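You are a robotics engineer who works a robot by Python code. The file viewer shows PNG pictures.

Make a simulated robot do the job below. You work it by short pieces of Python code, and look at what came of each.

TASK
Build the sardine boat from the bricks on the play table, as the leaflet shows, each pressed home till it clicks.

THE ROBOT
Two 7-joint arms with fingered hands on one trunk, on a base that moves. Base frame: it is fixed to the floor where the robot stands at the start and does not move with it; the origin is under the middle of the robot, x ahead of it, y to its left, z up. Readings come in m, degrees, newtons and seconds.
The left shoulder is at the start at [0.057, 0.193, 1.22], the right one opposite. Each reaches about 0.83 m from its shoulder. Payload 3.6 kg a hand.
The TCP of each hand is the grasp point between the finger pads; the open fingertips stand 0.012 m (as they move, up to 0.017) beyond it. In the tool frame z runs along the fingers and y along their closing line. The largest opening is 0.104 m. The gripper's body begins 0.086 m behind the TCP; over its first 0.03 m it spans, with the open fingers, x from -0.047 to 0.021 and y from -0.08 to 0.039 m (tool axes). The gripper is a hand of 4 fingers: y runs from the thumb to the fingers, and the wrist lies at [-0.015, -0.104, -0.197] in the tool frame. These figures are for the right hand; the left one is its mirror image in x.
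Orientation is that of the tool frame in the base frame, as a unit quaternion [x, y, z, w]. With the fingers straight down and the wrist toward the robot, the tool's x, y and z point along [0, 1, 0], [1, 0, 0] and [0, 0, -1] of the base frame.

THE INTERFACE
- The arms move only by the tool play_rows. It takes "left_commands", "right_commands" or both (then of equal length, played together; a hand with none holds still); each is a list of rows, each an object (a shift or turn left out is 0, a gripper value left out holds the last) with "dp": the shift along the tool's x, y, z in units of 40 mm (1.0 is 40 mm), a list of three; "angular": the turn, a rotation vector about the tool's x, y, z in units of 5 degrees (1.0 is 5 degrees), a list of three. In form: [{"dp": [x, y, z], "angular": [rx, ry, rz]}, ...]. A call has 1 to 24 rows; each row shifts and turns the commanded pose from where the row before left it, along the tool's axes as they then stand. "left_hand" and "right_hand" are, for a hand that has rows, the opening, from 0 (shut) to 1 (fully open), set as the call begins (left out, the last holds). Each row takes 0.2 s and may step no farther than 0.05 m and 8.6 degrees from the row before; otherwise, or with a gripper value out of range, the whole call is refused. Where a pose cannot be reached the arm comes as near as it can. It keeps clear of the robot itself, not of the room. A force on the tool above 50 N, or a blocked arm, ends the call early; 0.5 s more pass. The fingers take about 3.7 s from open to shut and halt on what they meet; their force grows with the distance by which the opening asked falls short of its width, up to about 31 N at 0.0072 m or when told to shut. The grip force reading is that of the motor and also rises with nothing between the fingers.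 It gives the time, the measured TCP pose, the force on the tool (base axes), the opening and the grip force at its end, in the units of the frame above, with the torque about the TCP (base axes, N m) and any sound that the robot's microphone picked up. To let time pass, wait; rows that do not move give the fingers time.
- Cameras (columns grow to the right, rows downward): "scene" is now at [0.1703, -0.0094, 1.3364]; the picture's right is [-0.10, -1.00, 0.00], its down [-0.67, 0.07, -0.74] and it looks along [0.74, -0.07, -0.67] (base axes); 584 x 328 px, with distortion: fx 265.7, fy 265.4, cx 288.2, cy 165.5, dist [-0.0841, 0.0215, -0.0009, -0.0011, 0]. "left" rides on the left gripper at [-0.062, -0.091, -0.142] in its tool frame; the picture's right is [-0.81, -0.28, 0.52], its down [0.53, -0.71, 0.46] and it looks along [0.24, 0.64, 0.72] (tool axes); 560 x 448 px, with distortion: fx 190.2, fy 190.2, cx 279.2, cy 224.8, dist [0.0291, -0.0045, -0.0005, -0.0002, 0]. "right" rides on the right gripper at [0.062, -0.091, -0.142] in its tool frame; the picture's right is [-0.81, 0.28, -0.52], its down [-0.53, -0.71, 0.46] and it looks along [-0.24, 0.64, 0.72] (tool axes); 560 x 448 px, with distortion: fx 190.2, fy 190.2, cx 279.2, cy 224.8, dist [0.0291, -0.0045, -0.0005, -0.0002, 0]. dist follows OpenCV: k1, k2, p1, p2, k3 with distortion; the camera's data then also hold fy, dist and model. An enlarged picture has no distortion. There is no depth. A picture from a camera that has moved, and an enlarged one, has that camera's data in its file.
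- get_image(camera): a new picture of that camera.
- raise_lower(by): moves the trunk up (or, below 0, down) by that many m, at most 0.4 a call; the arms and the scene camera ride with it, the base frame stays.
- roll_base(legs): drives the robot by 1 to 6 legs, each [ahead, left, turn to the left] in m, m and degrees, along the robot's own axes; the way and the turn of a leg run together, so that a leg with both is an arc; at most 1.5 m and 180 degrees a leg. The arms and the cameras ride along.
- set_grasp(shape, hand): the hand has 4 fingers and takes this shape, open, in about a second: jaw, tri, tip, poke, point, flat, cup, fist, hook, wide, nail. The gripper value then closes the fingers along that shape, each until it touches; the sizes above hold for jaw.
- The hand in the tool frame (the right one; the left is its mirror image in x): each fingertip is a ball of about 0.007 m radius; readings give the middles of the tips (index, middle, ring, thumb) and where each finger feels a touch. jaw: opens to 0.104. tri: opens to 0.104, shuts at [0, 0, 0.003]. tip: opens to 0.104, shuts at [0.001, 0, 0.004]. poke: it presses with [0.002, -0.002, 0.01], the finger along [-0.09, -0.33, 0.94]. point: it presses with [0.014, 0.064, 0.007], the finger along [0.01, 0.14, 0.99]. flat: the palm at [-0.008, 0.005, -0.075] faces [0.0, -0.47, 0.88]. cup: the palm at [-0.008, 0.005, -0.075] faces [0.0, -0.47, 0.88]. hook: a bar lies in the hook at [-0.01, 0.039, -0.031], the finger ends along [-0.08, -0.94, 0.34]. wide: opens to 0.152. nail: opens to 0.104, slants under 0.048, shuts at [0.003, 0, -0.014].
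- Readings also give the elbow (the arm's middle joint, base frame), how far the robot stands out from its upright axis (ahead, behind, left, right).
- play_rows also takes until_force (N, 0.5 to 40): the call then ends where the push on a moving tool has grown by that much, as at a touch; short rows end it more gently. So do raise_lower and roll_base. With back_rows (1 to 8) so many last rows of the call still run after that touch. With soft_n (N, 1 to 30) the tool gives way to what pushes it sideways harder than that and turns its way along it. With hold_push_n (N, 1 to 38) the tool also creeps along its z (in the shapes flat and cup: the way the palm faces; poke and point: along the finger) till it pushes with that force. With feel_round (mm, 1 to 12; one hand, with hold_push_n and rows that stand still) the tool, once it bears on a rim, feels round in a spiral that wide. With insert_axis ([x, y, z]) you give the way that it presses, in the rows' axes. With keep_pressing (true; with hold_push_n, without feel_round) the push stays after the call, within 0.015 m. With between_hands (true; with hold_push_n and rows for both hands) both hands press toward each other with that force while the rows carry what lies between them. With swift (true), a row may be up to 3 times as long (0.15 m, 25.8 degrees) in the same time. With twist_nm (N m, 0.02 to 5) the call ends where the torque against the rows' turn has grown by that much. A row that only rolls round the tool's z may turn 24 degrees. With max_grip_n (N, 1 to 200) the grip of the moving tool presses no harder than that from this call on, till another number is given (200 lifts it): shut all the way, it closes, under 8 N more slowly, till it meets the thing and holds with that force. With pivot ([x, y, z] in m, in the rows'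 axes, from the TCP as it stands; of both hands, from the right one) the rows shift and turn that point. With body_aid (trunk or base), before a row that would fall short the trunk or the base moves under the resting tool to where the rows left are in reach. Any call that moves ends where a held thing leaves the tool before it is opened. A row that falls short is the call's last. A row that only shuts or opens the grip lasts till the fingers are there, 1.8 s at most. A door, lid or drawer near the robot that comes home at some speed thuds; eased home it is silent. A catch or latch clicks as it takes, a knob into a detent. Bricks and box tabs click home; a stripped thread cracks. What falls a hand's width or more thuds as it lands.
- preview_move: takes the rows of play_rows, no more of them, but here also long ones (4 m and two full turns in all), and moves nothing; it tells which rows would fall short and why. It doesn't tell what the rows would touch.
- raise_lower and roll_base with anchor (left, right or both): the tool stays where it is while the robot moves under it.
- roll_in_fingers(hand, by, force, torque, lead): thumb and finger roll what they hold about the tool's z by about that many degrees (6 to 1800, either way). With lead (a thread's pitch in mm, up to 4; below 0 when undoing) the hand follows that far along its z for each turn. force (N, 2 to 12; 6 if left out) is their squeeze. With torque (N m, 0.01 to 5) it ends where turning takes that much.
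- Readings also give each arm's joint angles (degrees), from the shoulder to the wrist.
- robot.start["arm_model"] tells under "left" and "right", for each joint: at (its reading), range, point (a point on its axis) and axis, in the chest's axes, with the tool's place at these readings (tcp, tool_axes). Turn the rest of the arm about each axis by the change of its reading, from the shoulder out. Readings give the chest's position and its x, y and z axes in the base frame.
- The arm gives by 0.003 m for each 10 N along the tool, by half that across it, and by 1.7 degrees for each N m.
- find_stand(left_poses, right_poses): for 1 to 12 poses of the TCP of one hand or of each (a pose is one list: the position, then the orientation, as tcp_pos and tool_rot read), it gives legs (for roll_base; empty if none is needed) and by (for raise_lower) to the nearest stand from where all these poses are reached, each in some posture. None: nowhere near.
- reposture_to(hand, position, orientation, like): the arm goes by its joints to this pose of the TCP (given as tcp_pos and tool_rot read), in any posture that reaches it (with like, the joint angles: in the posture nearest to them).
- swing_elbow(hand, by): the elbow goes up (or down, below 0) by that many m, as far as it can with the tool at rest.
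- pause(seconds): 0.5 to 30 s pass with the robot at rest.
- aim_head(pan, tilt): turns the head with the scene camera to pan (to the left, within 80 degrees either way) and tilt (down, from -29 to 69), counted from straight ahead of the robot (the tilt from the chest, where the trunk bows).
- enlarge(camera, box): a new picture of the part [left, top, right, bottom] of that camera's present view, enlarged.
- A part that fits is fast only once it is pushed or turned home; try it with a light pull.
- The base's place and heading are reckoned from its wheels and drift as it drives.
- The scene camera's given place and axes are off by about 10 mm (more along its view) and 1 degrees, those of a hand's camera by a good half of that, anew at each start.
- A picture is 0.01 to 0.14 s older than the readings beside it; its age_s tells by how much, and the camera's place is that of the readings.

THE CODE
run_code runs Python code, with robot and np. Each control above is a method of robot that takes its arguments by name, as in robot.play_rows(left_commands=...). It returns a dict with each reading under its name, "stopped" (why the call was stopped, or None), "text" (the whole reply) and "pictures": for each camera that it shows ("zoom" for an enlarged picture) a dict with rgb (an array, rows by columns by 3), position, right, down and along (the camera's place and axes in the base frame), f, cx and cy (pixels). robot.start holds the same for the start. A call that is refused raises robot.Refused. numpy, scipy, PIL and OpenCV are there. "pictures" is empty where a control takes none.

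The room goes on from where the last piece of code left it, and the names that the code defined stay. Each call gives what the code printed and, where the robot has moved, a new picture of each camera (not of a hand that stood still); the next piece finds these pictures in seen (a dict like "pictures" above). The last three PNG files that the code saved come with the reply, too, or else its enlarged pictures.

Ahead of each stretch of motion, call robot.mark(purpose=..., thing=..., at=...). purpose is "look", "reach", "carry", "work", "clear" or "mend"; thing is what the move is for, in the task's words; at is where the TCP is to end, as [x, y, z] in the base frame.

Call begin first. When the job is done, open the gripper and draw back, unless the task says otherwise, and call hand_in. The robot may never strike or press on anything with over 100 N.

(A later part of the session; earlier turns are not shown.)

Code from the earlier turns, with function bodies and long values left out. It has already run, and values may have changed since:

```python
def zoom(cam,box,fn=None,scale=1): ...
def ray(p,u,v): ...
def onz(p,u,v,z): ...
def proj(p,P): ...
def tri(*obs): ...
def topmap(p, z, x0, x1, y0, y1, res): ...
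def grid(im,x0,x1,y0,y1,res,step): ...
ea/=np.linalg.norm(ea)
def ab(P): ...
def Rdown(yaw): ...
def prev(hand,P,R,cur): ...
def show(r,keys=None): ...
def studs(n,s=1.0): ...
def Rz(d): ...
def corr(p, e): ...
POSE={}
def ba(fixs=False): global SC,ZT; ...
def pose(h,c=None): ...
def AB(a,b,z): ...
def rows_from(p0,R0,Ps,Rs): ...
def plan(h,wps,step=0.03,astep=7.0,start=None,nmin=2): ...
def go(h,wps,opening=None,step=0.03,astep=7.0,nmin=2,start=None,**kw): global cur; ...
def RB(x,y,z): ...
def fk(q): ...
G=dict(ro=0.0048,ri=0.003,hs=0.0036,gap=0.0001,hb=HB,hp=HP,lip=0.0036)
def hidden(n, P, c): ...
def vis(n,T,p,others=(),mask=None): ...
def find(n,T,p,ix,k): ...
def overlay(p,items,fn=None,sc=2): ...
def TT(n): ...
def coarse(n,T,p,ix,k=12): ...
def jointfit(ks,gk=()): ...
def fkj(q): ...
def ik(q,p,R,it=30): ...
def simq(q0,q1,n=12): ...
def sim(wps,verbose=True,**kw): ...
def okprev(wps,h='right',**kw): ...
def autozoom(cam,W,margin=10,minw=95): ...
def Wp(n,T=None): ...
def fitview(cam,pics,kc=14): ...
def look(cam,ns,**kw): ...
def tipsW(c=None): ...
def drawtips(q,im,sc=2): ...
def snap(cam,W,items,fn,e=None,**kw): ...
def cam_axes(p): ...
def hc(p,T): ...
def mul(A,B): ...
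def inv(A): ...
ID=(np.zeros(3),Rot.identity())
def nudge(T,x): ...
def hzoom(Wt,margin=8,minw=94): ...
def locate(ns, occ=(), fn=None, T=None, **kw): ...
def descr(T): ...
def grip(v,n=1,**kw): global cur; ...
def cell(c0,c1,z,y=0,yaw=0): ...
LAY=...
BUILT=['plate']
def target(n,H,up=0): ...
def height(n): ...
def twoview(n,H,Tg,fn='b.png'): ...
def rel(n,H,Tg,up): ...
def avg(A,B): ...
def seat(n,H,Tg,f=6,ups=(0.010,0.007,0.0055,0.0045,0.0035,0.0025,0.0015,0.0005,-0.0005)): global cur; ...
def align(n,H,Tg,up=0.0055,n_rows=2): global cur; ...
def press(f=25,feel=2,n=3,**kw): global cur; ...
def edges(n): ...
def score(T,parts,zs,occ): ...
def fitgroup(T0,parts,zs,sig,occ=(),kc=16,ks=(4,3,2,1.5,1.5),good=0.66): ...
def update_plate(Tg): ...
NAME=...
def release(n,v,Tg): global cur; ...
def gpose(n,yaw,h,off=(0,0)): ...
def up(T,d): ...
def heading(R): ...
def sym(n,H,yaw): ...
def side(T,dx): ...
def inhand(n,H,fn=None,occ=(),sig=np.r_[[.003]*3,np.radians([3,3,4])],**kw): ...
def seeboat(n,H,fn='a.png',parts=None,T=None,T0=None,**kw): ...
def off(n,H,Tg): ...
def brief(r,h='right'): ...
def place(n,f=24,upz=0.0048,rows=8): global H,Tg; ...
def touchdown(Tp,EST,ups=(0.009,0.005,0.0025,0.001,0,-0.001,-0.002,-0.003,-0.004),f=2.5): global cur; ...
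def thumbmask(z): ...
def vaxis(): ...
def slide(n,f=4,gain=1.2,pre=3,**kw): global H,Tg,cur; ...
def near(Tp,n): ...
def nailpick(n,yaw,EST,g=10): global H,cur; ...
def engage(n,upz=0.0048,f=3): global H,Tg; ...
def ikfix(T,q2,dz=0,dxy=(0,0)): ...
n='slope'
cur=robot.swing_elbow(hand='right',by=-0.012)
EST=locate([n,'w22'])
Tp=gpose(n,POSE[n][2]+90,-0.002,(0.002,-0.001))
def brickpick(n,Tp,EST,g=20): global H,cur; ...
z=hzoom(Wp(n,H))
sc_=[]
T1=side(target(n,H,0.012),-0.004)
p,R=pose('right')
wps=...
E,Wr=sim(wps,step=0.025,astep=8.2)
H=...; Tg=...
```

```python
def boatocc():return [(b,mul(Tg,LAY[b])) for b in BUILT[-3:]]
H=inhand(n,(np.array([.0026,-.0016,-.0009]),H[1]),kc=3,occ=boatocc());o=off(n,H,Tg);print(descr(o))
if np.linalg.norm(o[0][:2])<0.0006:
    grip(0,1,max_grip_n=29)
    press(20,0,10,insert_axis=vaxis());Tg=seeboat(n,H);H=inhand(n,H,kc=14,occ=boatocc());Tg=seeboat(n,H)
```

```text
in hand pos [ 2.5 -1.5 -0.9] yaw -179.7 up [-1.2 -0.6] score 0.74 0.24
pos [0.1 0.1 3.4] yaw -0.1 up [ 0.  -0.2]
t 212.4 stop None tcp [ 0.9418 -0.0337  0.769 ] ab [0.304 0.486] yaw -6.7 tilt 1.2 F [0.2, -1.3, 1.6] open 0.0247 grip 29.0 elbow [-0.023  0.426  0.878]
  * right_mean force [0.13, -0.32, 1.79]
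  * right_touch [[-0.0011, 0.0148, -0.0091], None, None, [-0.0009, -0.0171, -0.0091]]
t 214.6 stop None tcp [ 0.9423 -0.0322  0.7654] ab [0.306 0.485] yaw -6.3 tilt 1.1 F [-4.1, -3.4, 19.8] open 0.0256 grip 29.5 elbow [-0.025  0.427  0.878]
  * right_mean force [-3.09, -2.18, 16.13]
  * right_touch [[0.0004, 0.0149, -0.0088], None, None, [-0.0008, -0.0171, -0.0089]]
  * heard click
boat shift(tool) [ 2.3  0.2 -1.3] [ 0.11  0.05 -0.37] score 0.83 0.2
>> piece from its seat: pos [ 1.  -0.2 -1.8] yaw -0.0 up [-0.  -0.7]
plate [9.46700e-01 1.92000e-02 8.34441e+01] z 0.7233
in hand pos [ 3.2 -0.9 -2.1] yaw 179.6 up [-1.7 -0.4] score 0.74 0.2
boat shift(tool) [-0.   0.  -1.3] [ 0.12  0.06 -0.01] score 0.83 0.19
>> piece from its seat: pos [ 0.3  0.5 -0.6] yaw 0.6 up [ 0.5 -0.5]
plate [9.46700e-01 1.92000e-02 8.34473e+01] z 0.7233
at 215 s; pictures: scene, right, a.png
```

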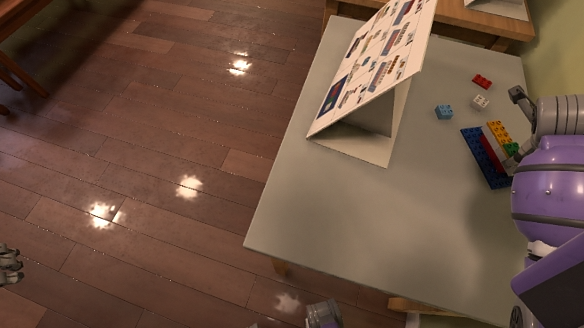

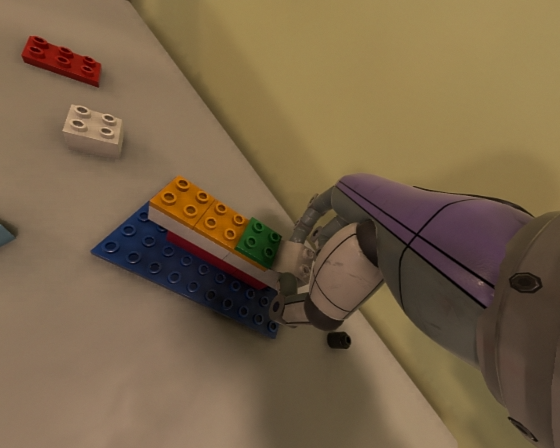

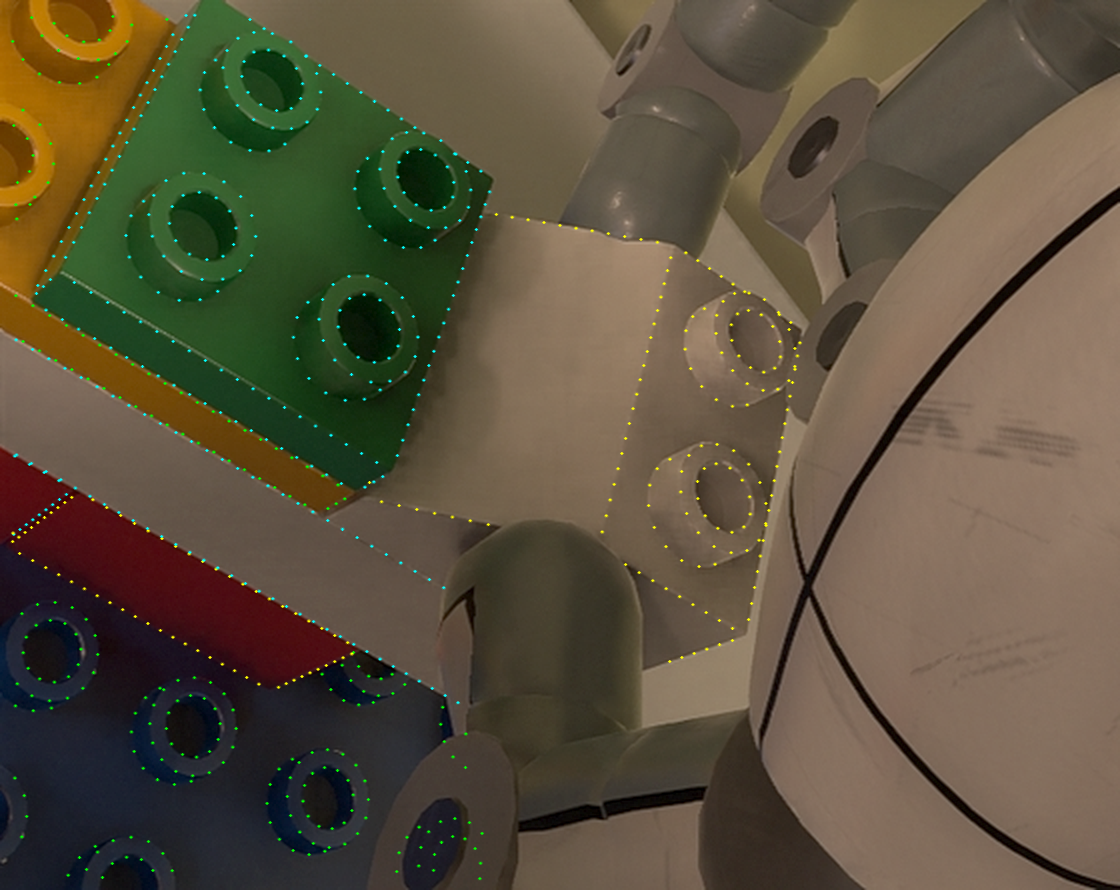

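```python
release(n,0.44,Tg)
n='w22';Tp=gpose(n,POSE[n][2],-0.002,(-0.0003,-0.001));near(Tp,n)
robot.mark(purpose='reach',thing=NAME[n],at=Tp[0].tolist())
p,R=pose('right');wps=[up((p,R),0.042),((p+0.7*(Tp[0]-p))*[1,1,0]+[0,0,0.803],Rdown(18)),up(Tp,0.055),up(Tp,0.035)];E,Wr=sim(wps,step=0.027,astep=8)
if E[:,1].max()<0.525 and Wr[:,1].min()>0.31 and okprev(wps,step=0.027,astep=8):
    go('right',wps,step=0.027,astep=8)
    EST=locate([n]);print(descr(mul(inv(EST),TT(n))))
    brickpick(n,Tp,EST,28)
```

```text
plate [9.46700e-01 1.92000e-02 8.34473e+01] z 0.7233
eased [1.3, 0.5, 9.9] [0.9434, -0.0319, 0.7638] None
t 217.1 stop None tcp [ 0.9434 -0.0318  0.7634] ab [0.306 0.486] yaw -6.5 tilt 1.4 F [0.0, -0.1, 0.4] open 0.0461 grip 0.0 elbow [-0.024  0.428  0.876]
  * right_mean force [0.22, 0.13, 1.02]
  * right_touch [None, [-0.0092, 0.009, -0.0249], None, None]
near red23 [ 0.019  0.072 -0.008] [ 0.011  0.072 -0.008]
sim: elbow end [0.114 0.415 0.928] max b 0.44 min z 0.88 wrist end [0.402 0.389 0.952] b range 0.387 0.401 err 0.0 q [ 38.  39.  22.  75.   8. -71.  41.]
t 219.8 stop None tcp [0.9994 0.1621 0.7523] ab [0.499 0.426] yaw 26.1 tilt 0.1 F [-0.3, 0.3, -0.2] open 0.0461 grip 0.1 elbow [0.113 0.413 0.923]
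locate shift(tool) [ 1.1 -0.6 -0.5] [-0.06 -0.01 -0.16] score 0.79 0.21
pos [-1.4 -0.1 29.8] yaw 89.9 up [ 0.1 -0.1]
t 221.0 stop None tcp [1.0018 0.1594 0.7194] ab [0.498 0.429] yaw 26.1 tilt 0.2 F [1.0, 0.4, 2.0] open 0.0461 grip 0.0 elbow [0.112 0.406 0.92 ]
  * right_touch [None, [-0.0109, 0.0105, -0.0231], None, None]
in hand pos [ 0.6 -0.9 -1.5] yaw 89.8 up [-0.2  0.1] score 0.66 0.19
t 222.9 stop None tcp [1.0018 0.1595 0.7193] ab [0.498 0.429] yaw 26.1 tilt 0.1 F [1.2, -0.4, 3.2] open 0.0254 grip 27.6 elbow [0.112 0.406 0.92 ]
  * right_mean force [0.01, -0.22, 2.01]
  * right_touch [[-0.0008, 0.0143, -0.0091], None, None, [0.0, -0.0165, -0.0082]]
in hand pos [ 0.6 -1.2 -1.4] yaw 90.6 up [-0.4 -0.2] score 0.70 0.23
t 223.9 stop None tcp [1.     0.1579 0.7489] ab [0.496 0.429] yaw 26.1 tilt 0.2 F [-0.3, -0.3, 0.6] open 0.0252 grip 28.4 elbow [0.11  0.412 0.923]
  * right_touch [[-0.0006, 0.0157, -0.0093], None, None, [0.0003, -0.017, -0.0094]]
in hand pos [ 0.4 -1.3 -1.3] yaw 0.1 up [-0.1 -0.3] score 0.72 0.22
at 224 s; pictures: scene, right, a.png, b.png
```

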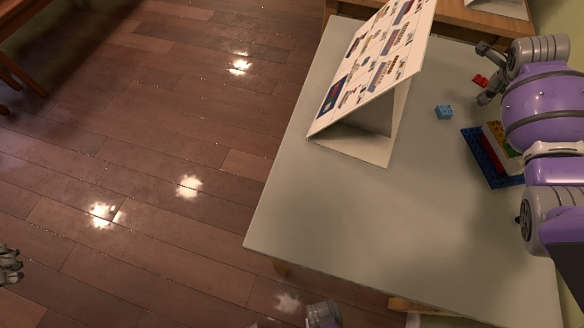

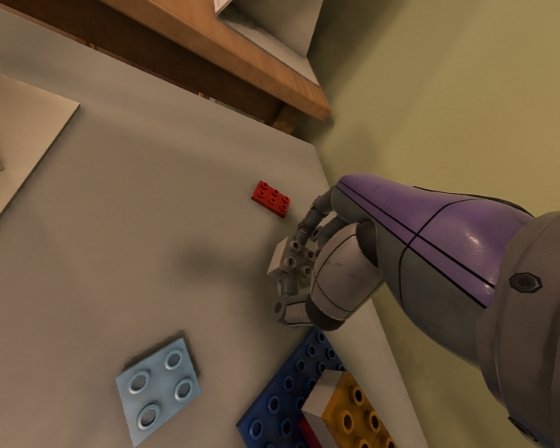

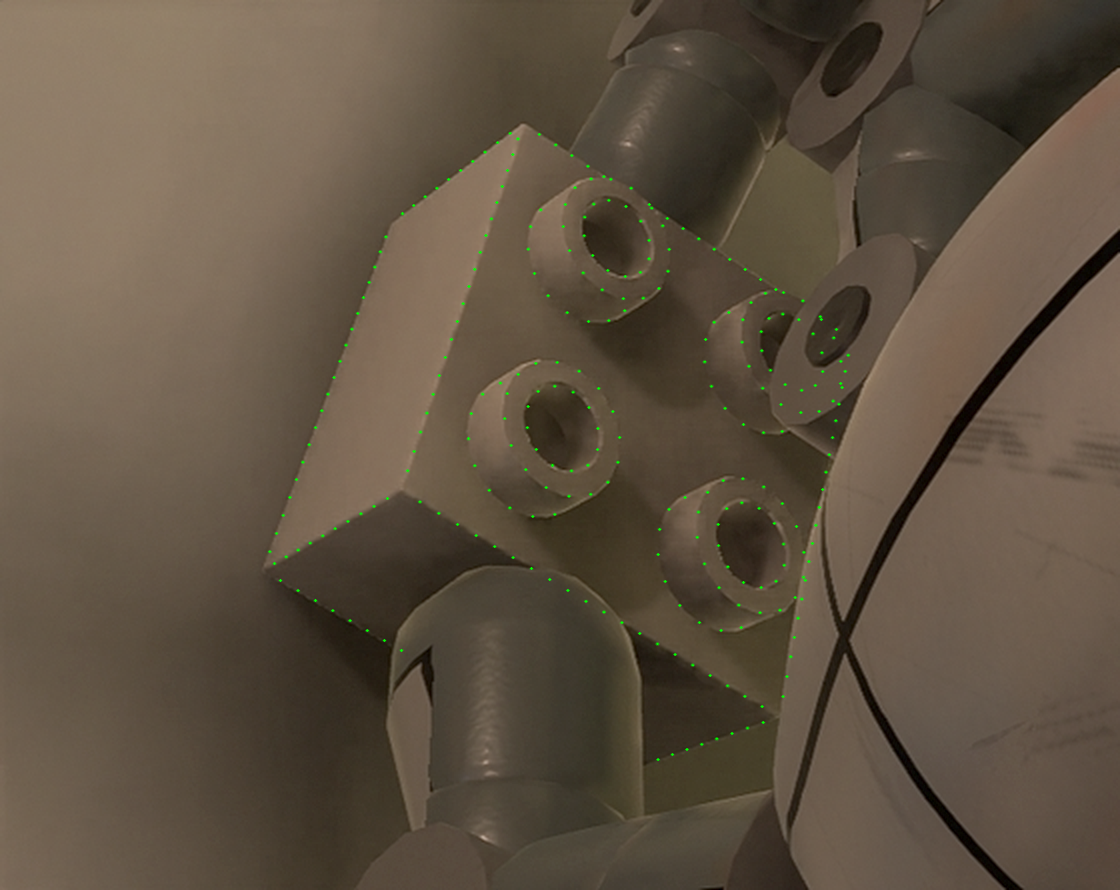

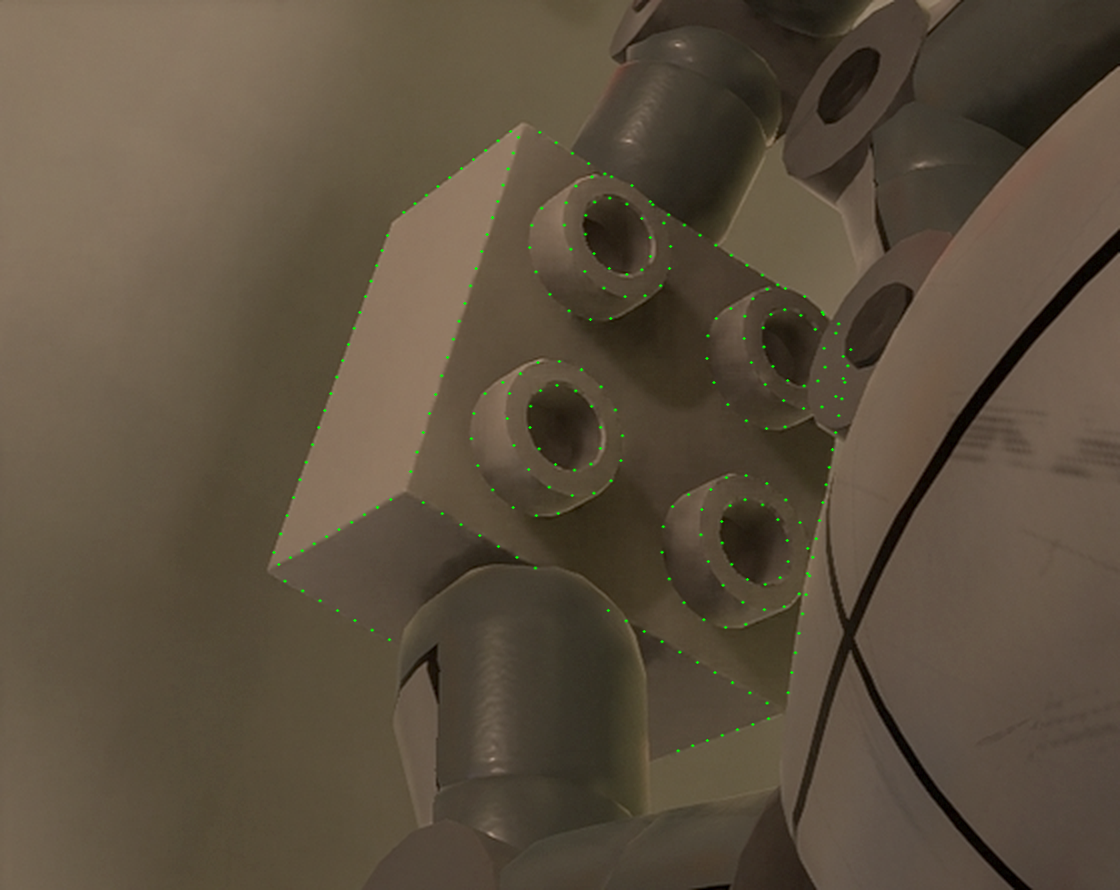

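```python
T1=target(n,H,0.012);p,R=pose('right');wps=[(np.r_[p[:2]+0.15*(T1[0]-p)[:2],0.79],Rdown(20)),up(T1,0.012),T1];E,Wr=sim(wps,step=0.025,astep=8)
if E[:,1].max()<0.525 and okprev(wps,step=0.025,astep=8):
    go('right',wps,step=0.025,astep=8);H=inhand(n,H,kc=6);Tg=seeboat(n,H,None)
    if np.linalg.norm(off(n,H,Tg)[0][:2])<0.007 and engage(n):
        press(20,0,10,insert_axis=vaxis());H=inhand(n,H,kc=14);Tg=seeboat(n,H)
```

```text
sim: elbow end [0.05  0.408 0.888] max b 0.418 min z 0.888 wrist end [0.32  0.362 0.982] b range 0.362 0.387 err 0.0 q [  27.   28.   32.  102.   -9. -101.   64.]
t 225.9 stop None tcp [0.9527 0.0512 0.7853] ab [0.381 0.448] yaw -6.5 tilt 0.4 F [0.8, -0.2, 0.0] open 0.0252 grip 27.8 elbow [0.054 0.409 0.89 ]
  * right_touch [[-0.0016, 0.015, -0.009], None, None, [-0.0012, -0.0169, -0.0084]]
in hand pos [ 0.5 -1.6 -1.5] yaw -0.3 up [ 0. -0.] score 0.71 0.23
boat shift(tool) [ 0.9  0.5 -0.9] [-0.05  0.18  0.01] score 0.81 0.19
>> piece from its seat: pos [ 0.2 -0.3 12.6] yaw 0.3 up [ 0.6 -0.1]
plate [9.47300e-01 2.01000e-02 8.34394e+01] z 0.7229
t 226.5 stop None tcp [0.9531 0.0511 0.7761] ab [0.381 0.448] yaw -7.0 tilt 0.3 F [-0.3, 0.1, 0.2] open 0.0252 grip 27.9 elbow [0.049 0.408 0.889]
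  * right_touch [[-0.0018, 0.0161, -0.0086], None, None, [-0.0007, -0.0168, -0.0088]]
in hand pos [ 0.5 -1.6 -1.5] yaw -0.4 up [-0. -0.] score 0.70 0.25
boat shift(tool) [-0.1  0.6 -0.1] [0.04 0.16 0.04] score 0.80 0.2
>> piece from its seat: pos [0.3 0.  4.2] yaw -0.0 up [-0.1 -0. ]
plate [9.47900e-01 1.99000e-02 8.33983e+01] z 0.7221
t 227.3 stop None tcp [0.9532 0.0513 0.775 ] ab [0.381 0.448] yaw -6.8 tilt 0.4 F [0.3, 0.2, 3.0] open 0.0252 grip 28.7 elbow [0.046 0.407 0.884]
  * right_touch [[-0.0011, 0.0151, -0.009], None, None, [-0.0012, -0.0168, -0.0086]]
in hand pos [ 0.7 -1.6 -1.6] yaw -0.4 up [-0.9 -0. ] score 0.68 0.21
boat shift(tool) [ 0.5  0.3 -0. ] [-0.09  0.13 -0.  ] score 0.80 0.2
>> piece from its seat: pos [0.1 0.2 3.3] yaw 0.2 up [-1.1  0.1]
plate [9.48300e-01 2.04000e-02 8.34032e+01] z 0.722
t 229.5 stop None tcp [0.9527 0.0506 0.7697] ab [0.38  0.448] yaw -7.0 tilt 0.7 F [-5.3, -1.6, 21.9] open 0.0267 grip 28.3 elbow [0.044 0.406 0.884]
  * right_mean force [-3.09, -1.16, 15.93]
  * right_touch [[-0.0008, 0.0148, -0.0094], None, None, [-0.0008, -0.0171, -0.0095]]
  * heard click
in hand pos [ 0.3 -1.4 -3.1] yaw -0.6 up [0.3 0.5] score 0.70 0.2
boat shift(tool) [-1.2 -0.6  0.3] [0.08 0.02 0.11] score 0.81 0.19
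>> piece from its seat: pos [ 0.1  0.  -0.1] yaw 0.4 up [-0.2 -0. ]
plate [9.476e-01 1.920e-02 8.329e+01] z 0.7217
at 230 s; pictures: scene, right, a.png
```

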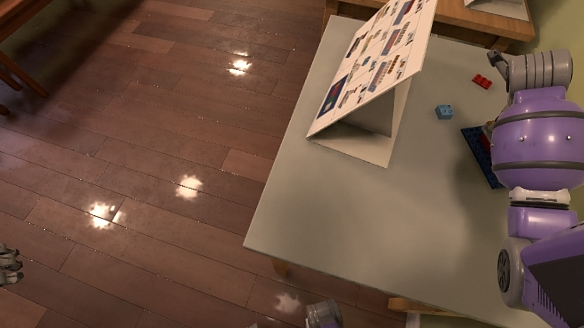

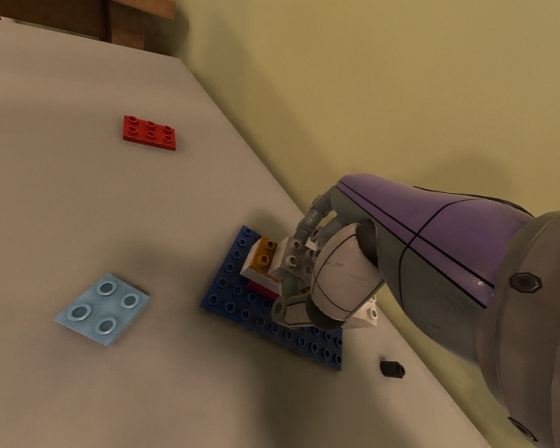

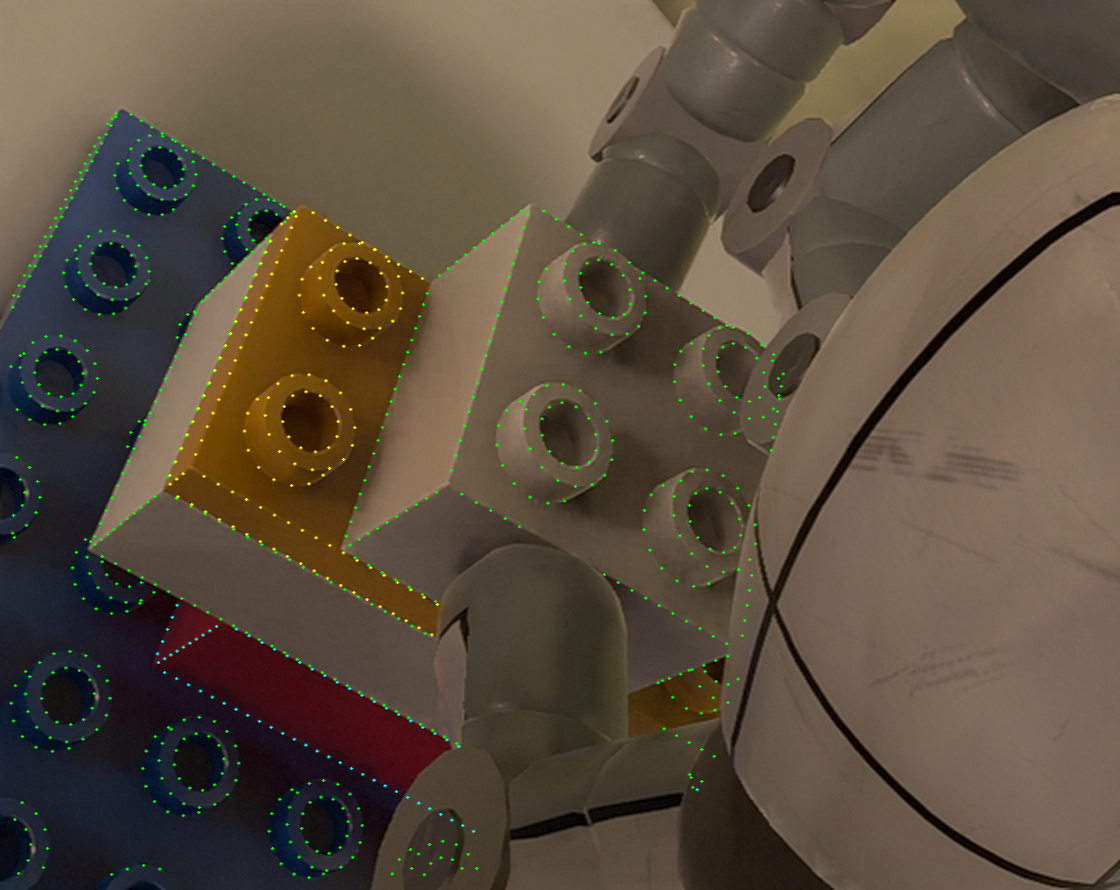

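```python
release(n,0.44,Tg)
n='blue';Tp=gpose(n,POSE[n][2]+90,0.001,(-0.0007,-0.001));near(Tp,n)
robot.mark(purpose='reach',thing=NAME[n],at=Tp[0].tolist())
p,R=pose('right');wps=[up((p,R),0.044),((p+0.7*(Tp[0]-p))*[1,1,0]+[0,0,0.812],Rdown(55)),up(Tp,0.06),up(Tp,0.035)];E,Wr=sim(wps,step=0.025,astep=8)
if E[:,1].max()<0.525 and Wr[:,1].min()>0.31 and okprev(wps,step=0.025,astep=8):
    go('right',wps,step=0.025,astep=8)
    EST=locate([n]);print(descr(mul(inv(EST),TT(n))))
    brickpick(n,Tp,EST,28)
```

```text
plate [9.476e-01 1.920e-02 8.329e+01] z 0.7217
eased [-0.4, 0.1, 7.4] [0.9549, 0.0518, 0.7697] None
t 232.1 stop None tcp [0.9532 0.0508 0.7719] ab [0.381 0.449] yaw -7.0 tilt 0.5 F [-0.4, 0.3, 1.2] open 0.0464 grip 0.0 elbow [0.044 0.406 0.884]
  * right_mean force [-0.07, 0.12, 0.7]
  * right_touch [None, [-0.0095, 0.0107, -0.0234], None, None]
sim: elbow end [0.067 0.462 0.927] max b 0.466 min z 0.887 wrist end [0.346 0.388 0.955] b range 0.362 0.388 err 0.0 q [ 22.  41.  23.  92.  43. -63.  -2.]
t 235.6 stop None tcp [0.8893 0.1587 0.7518] ab [0.436 0.336] yaw 77.4 tilt 0.2 F [-0.4, -0.5, -0.1] open 0.0464 grip 0.1 elbow [0.066 0.46  0.926]
locate shift(tool) [-0.1 -2.7 -0.5] [-0.05  0.02  0.  ] score 0.87 0.15
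pos [-2.4 -1.8 29.3] yaw -179.9 up [ 0.2 -0.1]
t 236.7 stop None tcp [0.8924 0.1579 0.7228] ab [0.437 0.339] yaw 77.4 tilt 0.3 F [-0.9, -0.4, -0.6] open 0.0464 grip 0.1 elbow [0.064 0.455 0.921]
in hand pos [ 0.3 -0.9  0.8] yaw -180.0 up [ 0.1 -0.2] score 0.75 0.18
t 238.6 stop None tcp [0.8923 0.1589 0.7232] ab [0.438 0.338] yaw 77.4 tilt 0.2 F [-0.4, -0.5, 0.1] open 0.0246 grip 27.7 elbow [0.064 0.455 0.921]
  * right_mean force [-0.06, 0.08, 0.48]
  * right_touch [[0.0005, 0.0147, -0.0089], None, None, [0.0001, -0.0169, -0.0097]]
in hand pos [ 1.8 -1.5  1.8] yaw 176.8 up [ 0.1 -0.1] score 0.80 0.17
t 239.6 stop None tcp [0.8907 0.1576 0.7525] ab [0.436 0.338] yaw 77.4 tilt 0.1 F [-0.8, -0.4, -0.9] open 0.024 grip 28.0 elbow [0.066 0.461 0.927]
  * right_touch [[0.0008, 0.0151, -0.0089], None, None, [0.0003, -0.0172, -0.0097]]
in hand pos [ 2.1 -1.5  1.8] yaw -3.3 up [-0.7  0.3] score 0.82 0.17
at 240 s; pictures: scene, right, a.png, b.png
```

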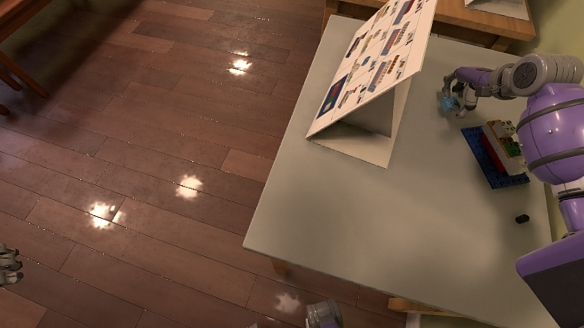

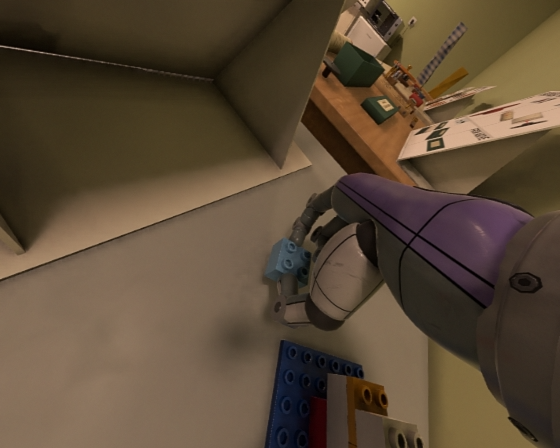

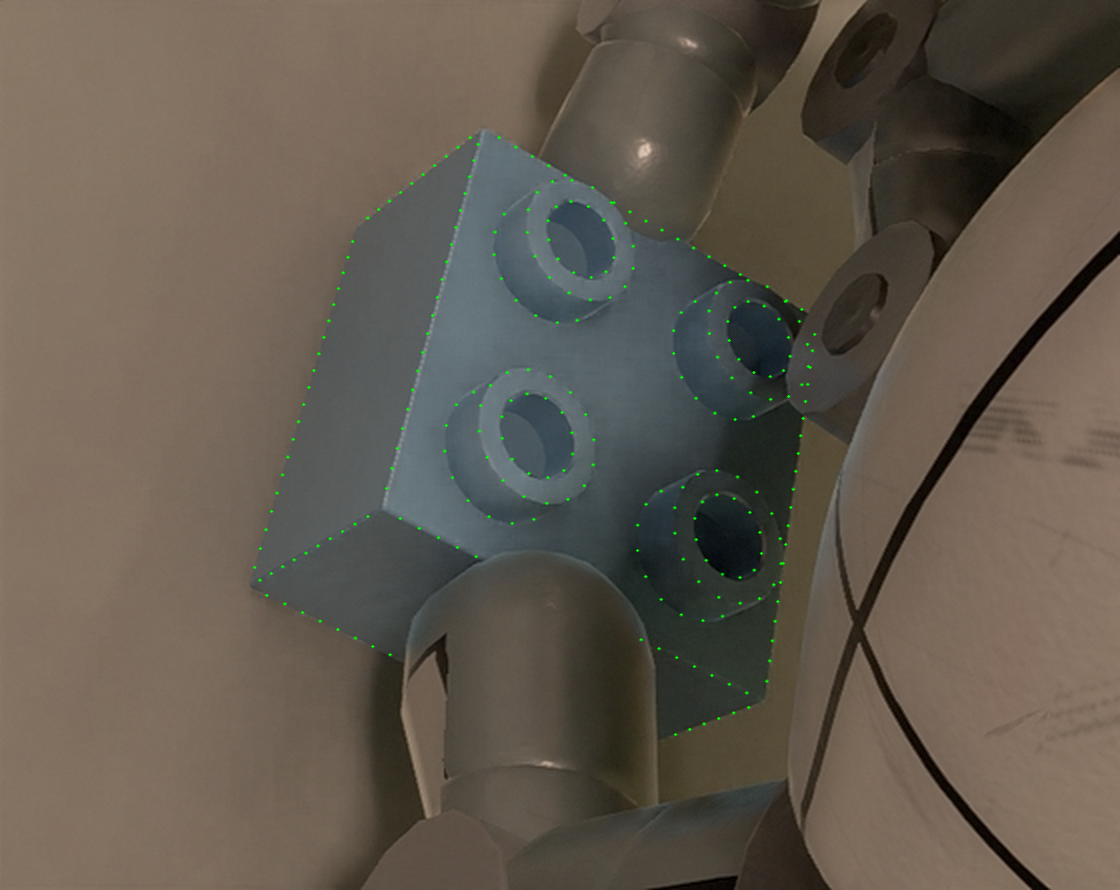

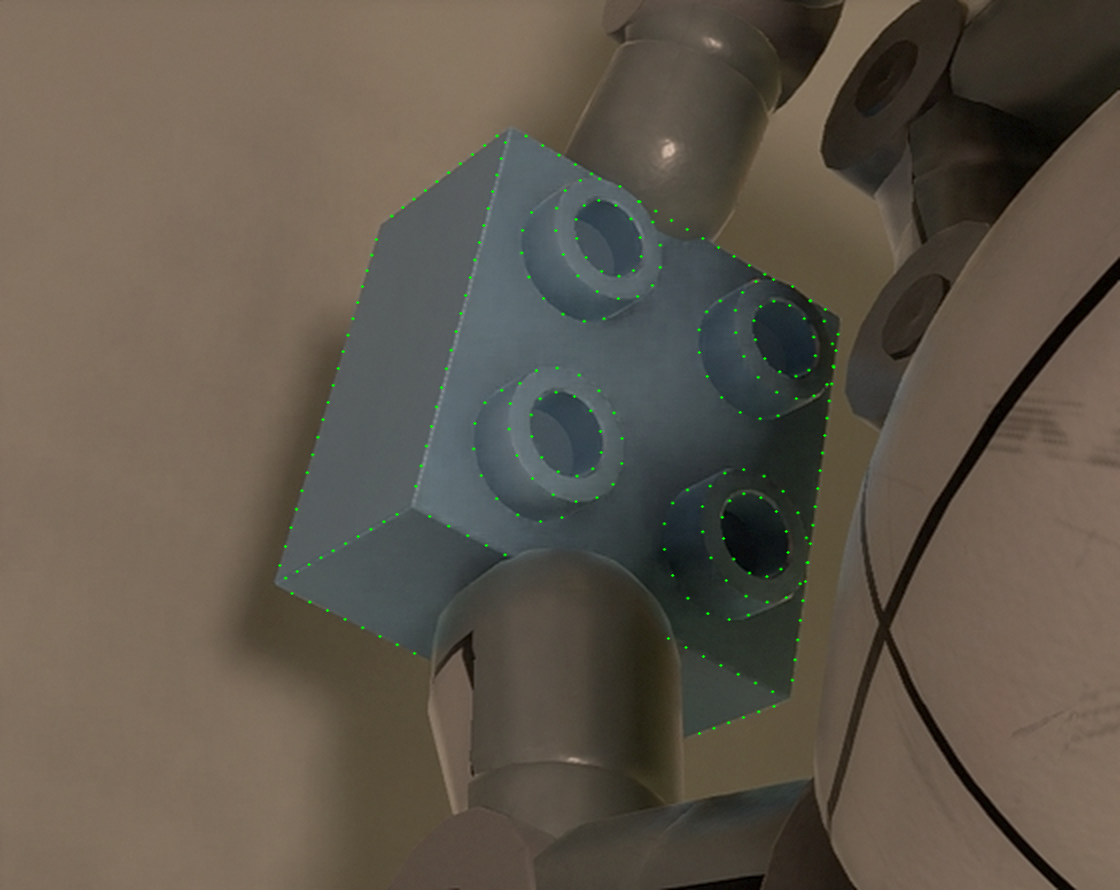

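```python
T1=target(n,H,0.012);p,R=pose('right');wps=[(np.r_[p[:2]+0.15*(T1[0]-p)[:2],0.808],Rdown(62)),up(T1,0.012),T1];E,Wr=sim(wps,step=0.025,astep=8)
if E[:,1].max()<0.525 and Wr[:,1].min()>0.32 and okprev(wps,step=0.025,astep=8):
    go('right',wps,step=0.025,astep=8);H=inhand(n,H,kc=6);Tg=seeboat(n,H,None)
    if np.linalg.norm(off(n,H,Tg)[0][:2])<0.007 and engage(n):
        press(20,0,10,insert_axis=vaxis());H=inhand(n,H,kc=14);Tg=seeboat(n,H)
```

```text
sim: elbow end [0.063 0.414 0.895] max b 0.468 min z 0.895 wrist end [0.325 0.357 1.003] b range 0.357 0.387 err 0.0001 q [  29.   31.   31.  104.   -9. -107.   67.]
t 242.6 stop None tcp [0.9537 0.0499 0.8065] ab [0.38 0.45] yaw -10.0 tilt 0.7 F [-0.3, 0.2, -0.7] open 0.0239 grip 28.0 elbow [0.063 0.408 0.893]
  * right_touch [[0.0012, 0.015, -0.0088], None, None, [0.0002, -0.0167, -0.0101]]
in hand pos [ 2.6 -1.6  1.8] yaw -1.9 up [-1.2  0. ] score 0.79 0.17
boat shift(tool) [ 1.2  1.5 -0.8] [ 0.01  0.16 -0.33] score 0.80 0.21
>> piece from its seat: pos [ 0.9  0.3 11.4] yaw -1.6 up [-0.4  0.3]
plate [9.49200e-01 2.02000e-02 8.36228e+01] z 0.7228
t 243.3 stop None tcp [0.9531 0.0504 0.7988] ab [0.38  0.449] yaw -8.3 tilt 1.5 F [1.1, 0.1, 0.5] open 0.0239 grip 27.9 elbow [0.062 0.412 0.895]
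  * right_touch [[0.0009, 0.0147, -0.0092], None, None, [0.0014, -0.0171, -0.0101]]
in hand pos [ 2.6 -1.6  1.7] yaw -2.0 up [-1.2  0. ] score 0.79 0.17
boat shift(tool) [ 1.4 -2.   0.3] [0.08 0.16 0.11] score 0.81 0.21
>> piece from its seat: pos [-0.2 -0.7  4.9] yaw 0.1 up [0.4 0.2]
plate [9.4750e-01 2.1900e-02 8.3511e+01] z 0.7216
t 244.1 stop None tcp [0.954  0.0484 0.7983] ab [0.379 0.451] yaw -8.3 tilt 1.5 F [0.0, -0.1, 3.2] open 0.024 grip 27.8 elbow [0.06  0.409 0.893]
  * right_touch [[0.0019, 0.0153, -0.0087], None, None, [0.0024, -0.0171, -0.0089]]
in hand pos [ 3.1 -1.6  1.6] yaw -1.0 up [-1.5 -0.1] score 0.79 0.16
boat shift(tool) [-1.9  2.  -0.6] [-0.02  0.05  0.3 ] score 0.81 0.21
>> piece from its seat: pos [0.1 0.1 3.4] yaw -0.5 up [0.  0.4]
plate [9.4920e-01 1.9800e-02 8.3215e+01] z 0.7227
t 246.3 stop None tcp [0.9524 0.049  0.7922] ab [0.379 0.449] yaw -8.5 tilt 0.6 F [-3.5, -2.0, 19.6] open 0.0252 grip 28.2 elbow [0.058 0.412 0.891]
  * right_mean force [-2.42, -1.91, 15.75]
  * right_touch [[0.0007, 0.0154, -0.0083], None, None, [0.001, -0.0167, -0.0091]]
  * heard click
in hand pos [ 2.5 -1.5 -0.3] yaw -1.5 up [-0.9  0.4] score 0.78 0.19
boat shift(tool) [ 0.1 -2.  -0.1] [0.15 0.23 0.06] score 0.78 0.21
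>> piece from its seat: pos [ 0.1 -0.  -0.2] yaw -0.2 up [-0.2  0. ]
plate [9.47300e-01 2.02000e-02 8.31559e+01] z 0.7221
at 246 s; pictures: scene, right, a.png
```

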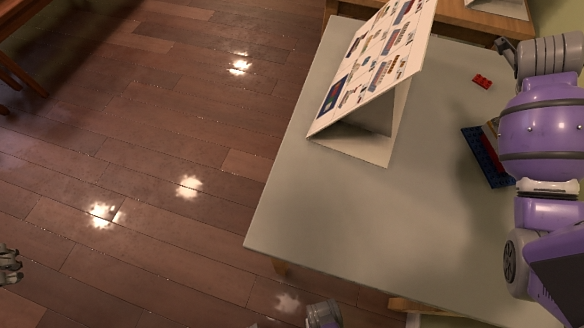

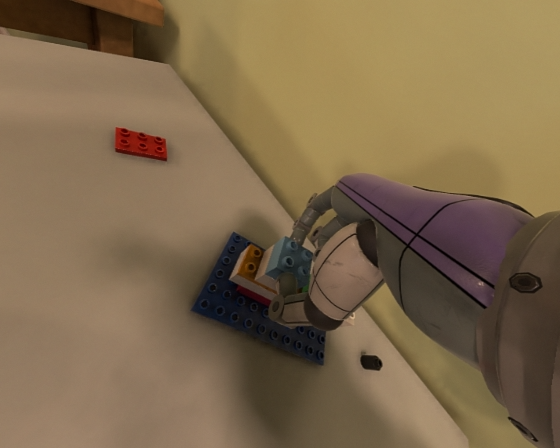

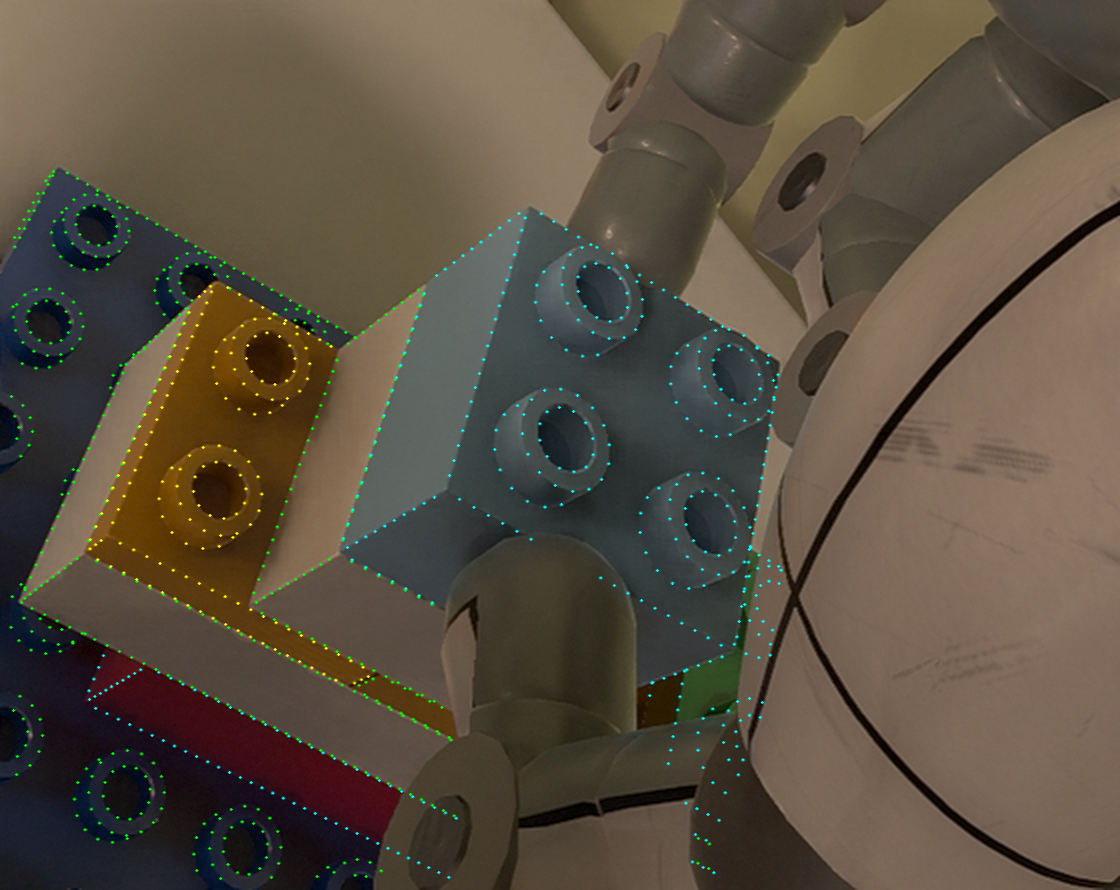

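```python
release(n,0.42,Tg)
n='red23';Tp=gpose(n,POSE[n][2]-90,-0.0068,(-0.0055,-0.001))
robot.mark(purpose='reach',thing=NAME[n],at=Tp[0].tolist())
p,R=pose('right');wps=[up((p,R),0.044),((p+0.5*(Tp[0]-p))*[1,1,0]+[0,0,0.84],Rdown(12)),(Tp[0]-0.008*ea+[0,0,0.112],Tp[1])];E,Wr=sim(wps,step=0.027,astep=8)
if E[:,1].max()<0.525 and okprev(wps,step=0.027,astep=8):
    go('right',wps,step=0.027,astep=8)
    cur=robot.raise_lower(by=-0.07);brief(cur)
    EST=locate([n],fn='a.png');print(descr(mul(inv(EST),TT(n))));sim([Tp]);okprev([Tp],start=EST)
```

```text
plate [9.47300e-01 2.02000e-02 8.31559e+01] z 0.7221
eased [0.7, -0.5, 8.7] [0.9529, 0.0491, 0.7927] None
t 249.2 stop None tcp [0.9552 0.0488 0.7933] ab [0.38  0.451] yaw -8.4 tilt 0.9 F [0.1, -0.1, 0.0] open 0.0444 grip 0.1 elbow [0.061 0.41  0.89 ]
  * right_mean force [-0.29, -0.05, 0.6]
sim: elbow end [0.199 0.386 1.004] max b 0.422 min z 0.895 wrist end [0.487 0.405 1.024] b range 0.361 0.405 err 0.0 q [ 66.  46.  12.  48.   9. -66.  29.]
t 251.9 stop None tcp [1.0581 0.2284 0.8207] ab [0.587 0.438] yaw 28.4 tilt 0.9 F [0.3, -0.6, 0.1] open 0.0444 grip 0.1 elbow [0.204 0.381 1.005]
t 253.3 stop None tcp [1.0583 0.2283 0.7511] ab [0.587 0.439] yaw 28.5 tilt 0.4 F [0.0, -0.3, -0.6] open 0.0444 grip 0.0 elbow [0.202 0.38  0.924]
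locate shift(tool) [-0.3 -0.6 -0.4] [ 0.05  0.01 -0.06] score 0.87 0.14
pos [-3.8  6.1 28.6] yaw 0.0 up [-0.1 -0.3]
sim: elbow end [0.208 0.37  0.93 ] max b 0.378 min z 0.925 wrist end [0.495 0.405 0.912] b range 0.404 0.405 err 0.0 q [ 70.  43.  15.  41.   6. -58.  28.]
at 253 s; pictures: scene, right, left, a.png
```

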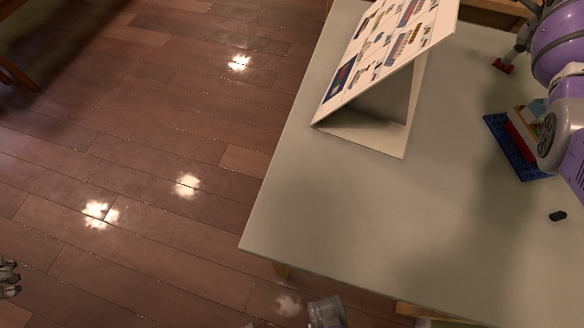

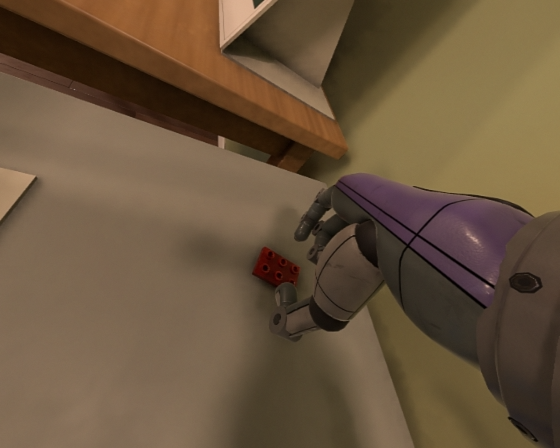

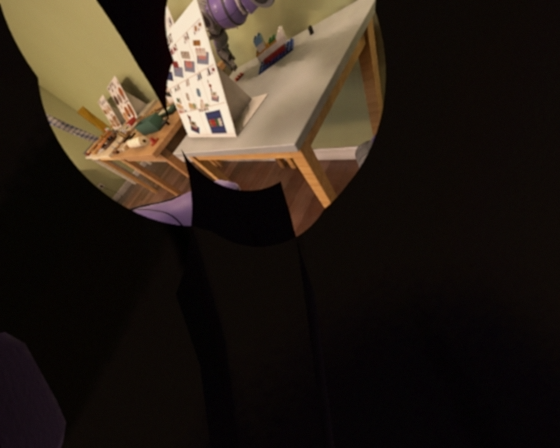

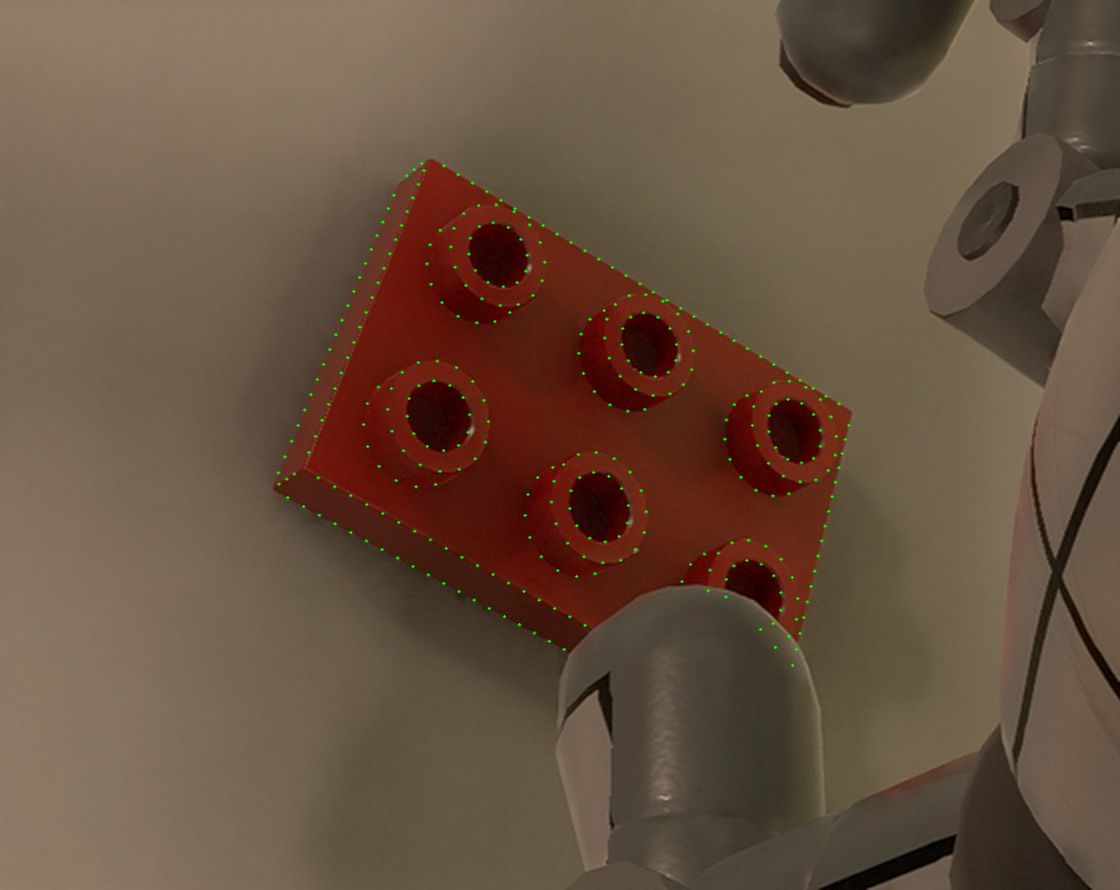

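```python
def nailpick(n,yaw,EST,g=10,o=(0.0003,-0.0005)):
    global cur,H
    Tp=gpose(n,yaw,-0.0068,o)
    touchdown(Tp,EST,ups=(0.026,0.016,0.009,0.004,0.0015,0,0),f=3)
    H=inhand(n,mul(inv(Tp),TT(n)),sig=np.r_[[.003]*3,np.radians([.5,.5,2])])
    if H[0][2]>-0.0058:
        cur=robot.play_rows(right_commands=[dict(dp=[0,0,float(min(H[0][2]+0.007,0.003)/0.04)])]);H=inhand(n,H,sig=np.r_[[.003]*3,np.radians([.5,.5,2])])
    grip(0,2,max_grip_n=g);H=inhand(n,H,'a.png',kc=22)
    H=sym(n,H,-11);robot.mark(purpose='carry',thing=NAME[n],at=target(n,H)[0].tolist())
    if cur['right_grip_force']>0.7*g and cur['right_opening']>0.022:
        cur=robot.play_rows(right_commands=[dict(dp=[0,0,-0.1]),dict(dp=[0,0,-0.2]),dict(dp=[0,0,-0.2])]);brief(cur)
        H=inhand(n,H,'b.png',kc=14,sig=np.r_[[.003]*3,np.radians([5,8,4])])
nailpick(n,POSE[n][2]-90,EST,18,(-0.006,-0.001))
```

```text
t 255.4 stop None tcp [1.0623 0.2328 0.7147] ab [0.593 0.44 ] yaw 28.5 tilt 0.3 F [0.2, 1.1, 0.1] open 0.0444 grip 0.0 elbow [0.207 0.37  0.928]
  * right_touch [[0.0049, 0.0256, -0.0059], None, None, None]
[[0.0017, 0.0294, -0.014], [-0.0086, -0.0035, -0.0473], [-0.0253, -0.0075, -0.0563], [0.0011, -0.0304, -0.0142]]
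in hand pos [-5.8  0.4 -8.1] yaw 0.1 up [-0.1 -0.1] score 0.79 0.17
t 257.4 stop None tcp [1.0621 0.2323 0.714 ] ab [0.592 0.44 ] yaw 28.5 tilt 0.4 F [0.1, -0.7, 0.7] open 0.0258 grip 18.0 elbow [0.208 0.369 0.931]
  * right_mean force [0.09, 0.03, 1.16]
  * right_touch [[-0.001, 0.0152, -0.0096], None, None, [0.0, -0.0169, -0.0079]]
in hand pos [-5.2 -1.4 -7.9] yaw -1.2 up [-0.1 -1. ] score 0.75 0.17
t 258.4 stop None tcp [1.0626 0.232  0.7328] ab [0.592 0.44 ] yaw 28.4 tilt 0.4 F [1.3, -0.5, -0.3] open 0.0252 grip 17.7 elbow [0.206 0.373 0.927]
  * right_touch [[-0.0014, 0.0141, -0.0071], None, None, [-0.0001, -0.0174, -0.008]]
in hand pos [-5.4 -1.8 -7.7] yaw 0.3 up [ 1.4 -2. ] score 0.73 0.19
at 258 s; pictures: scene, right, a.png, b.png
```

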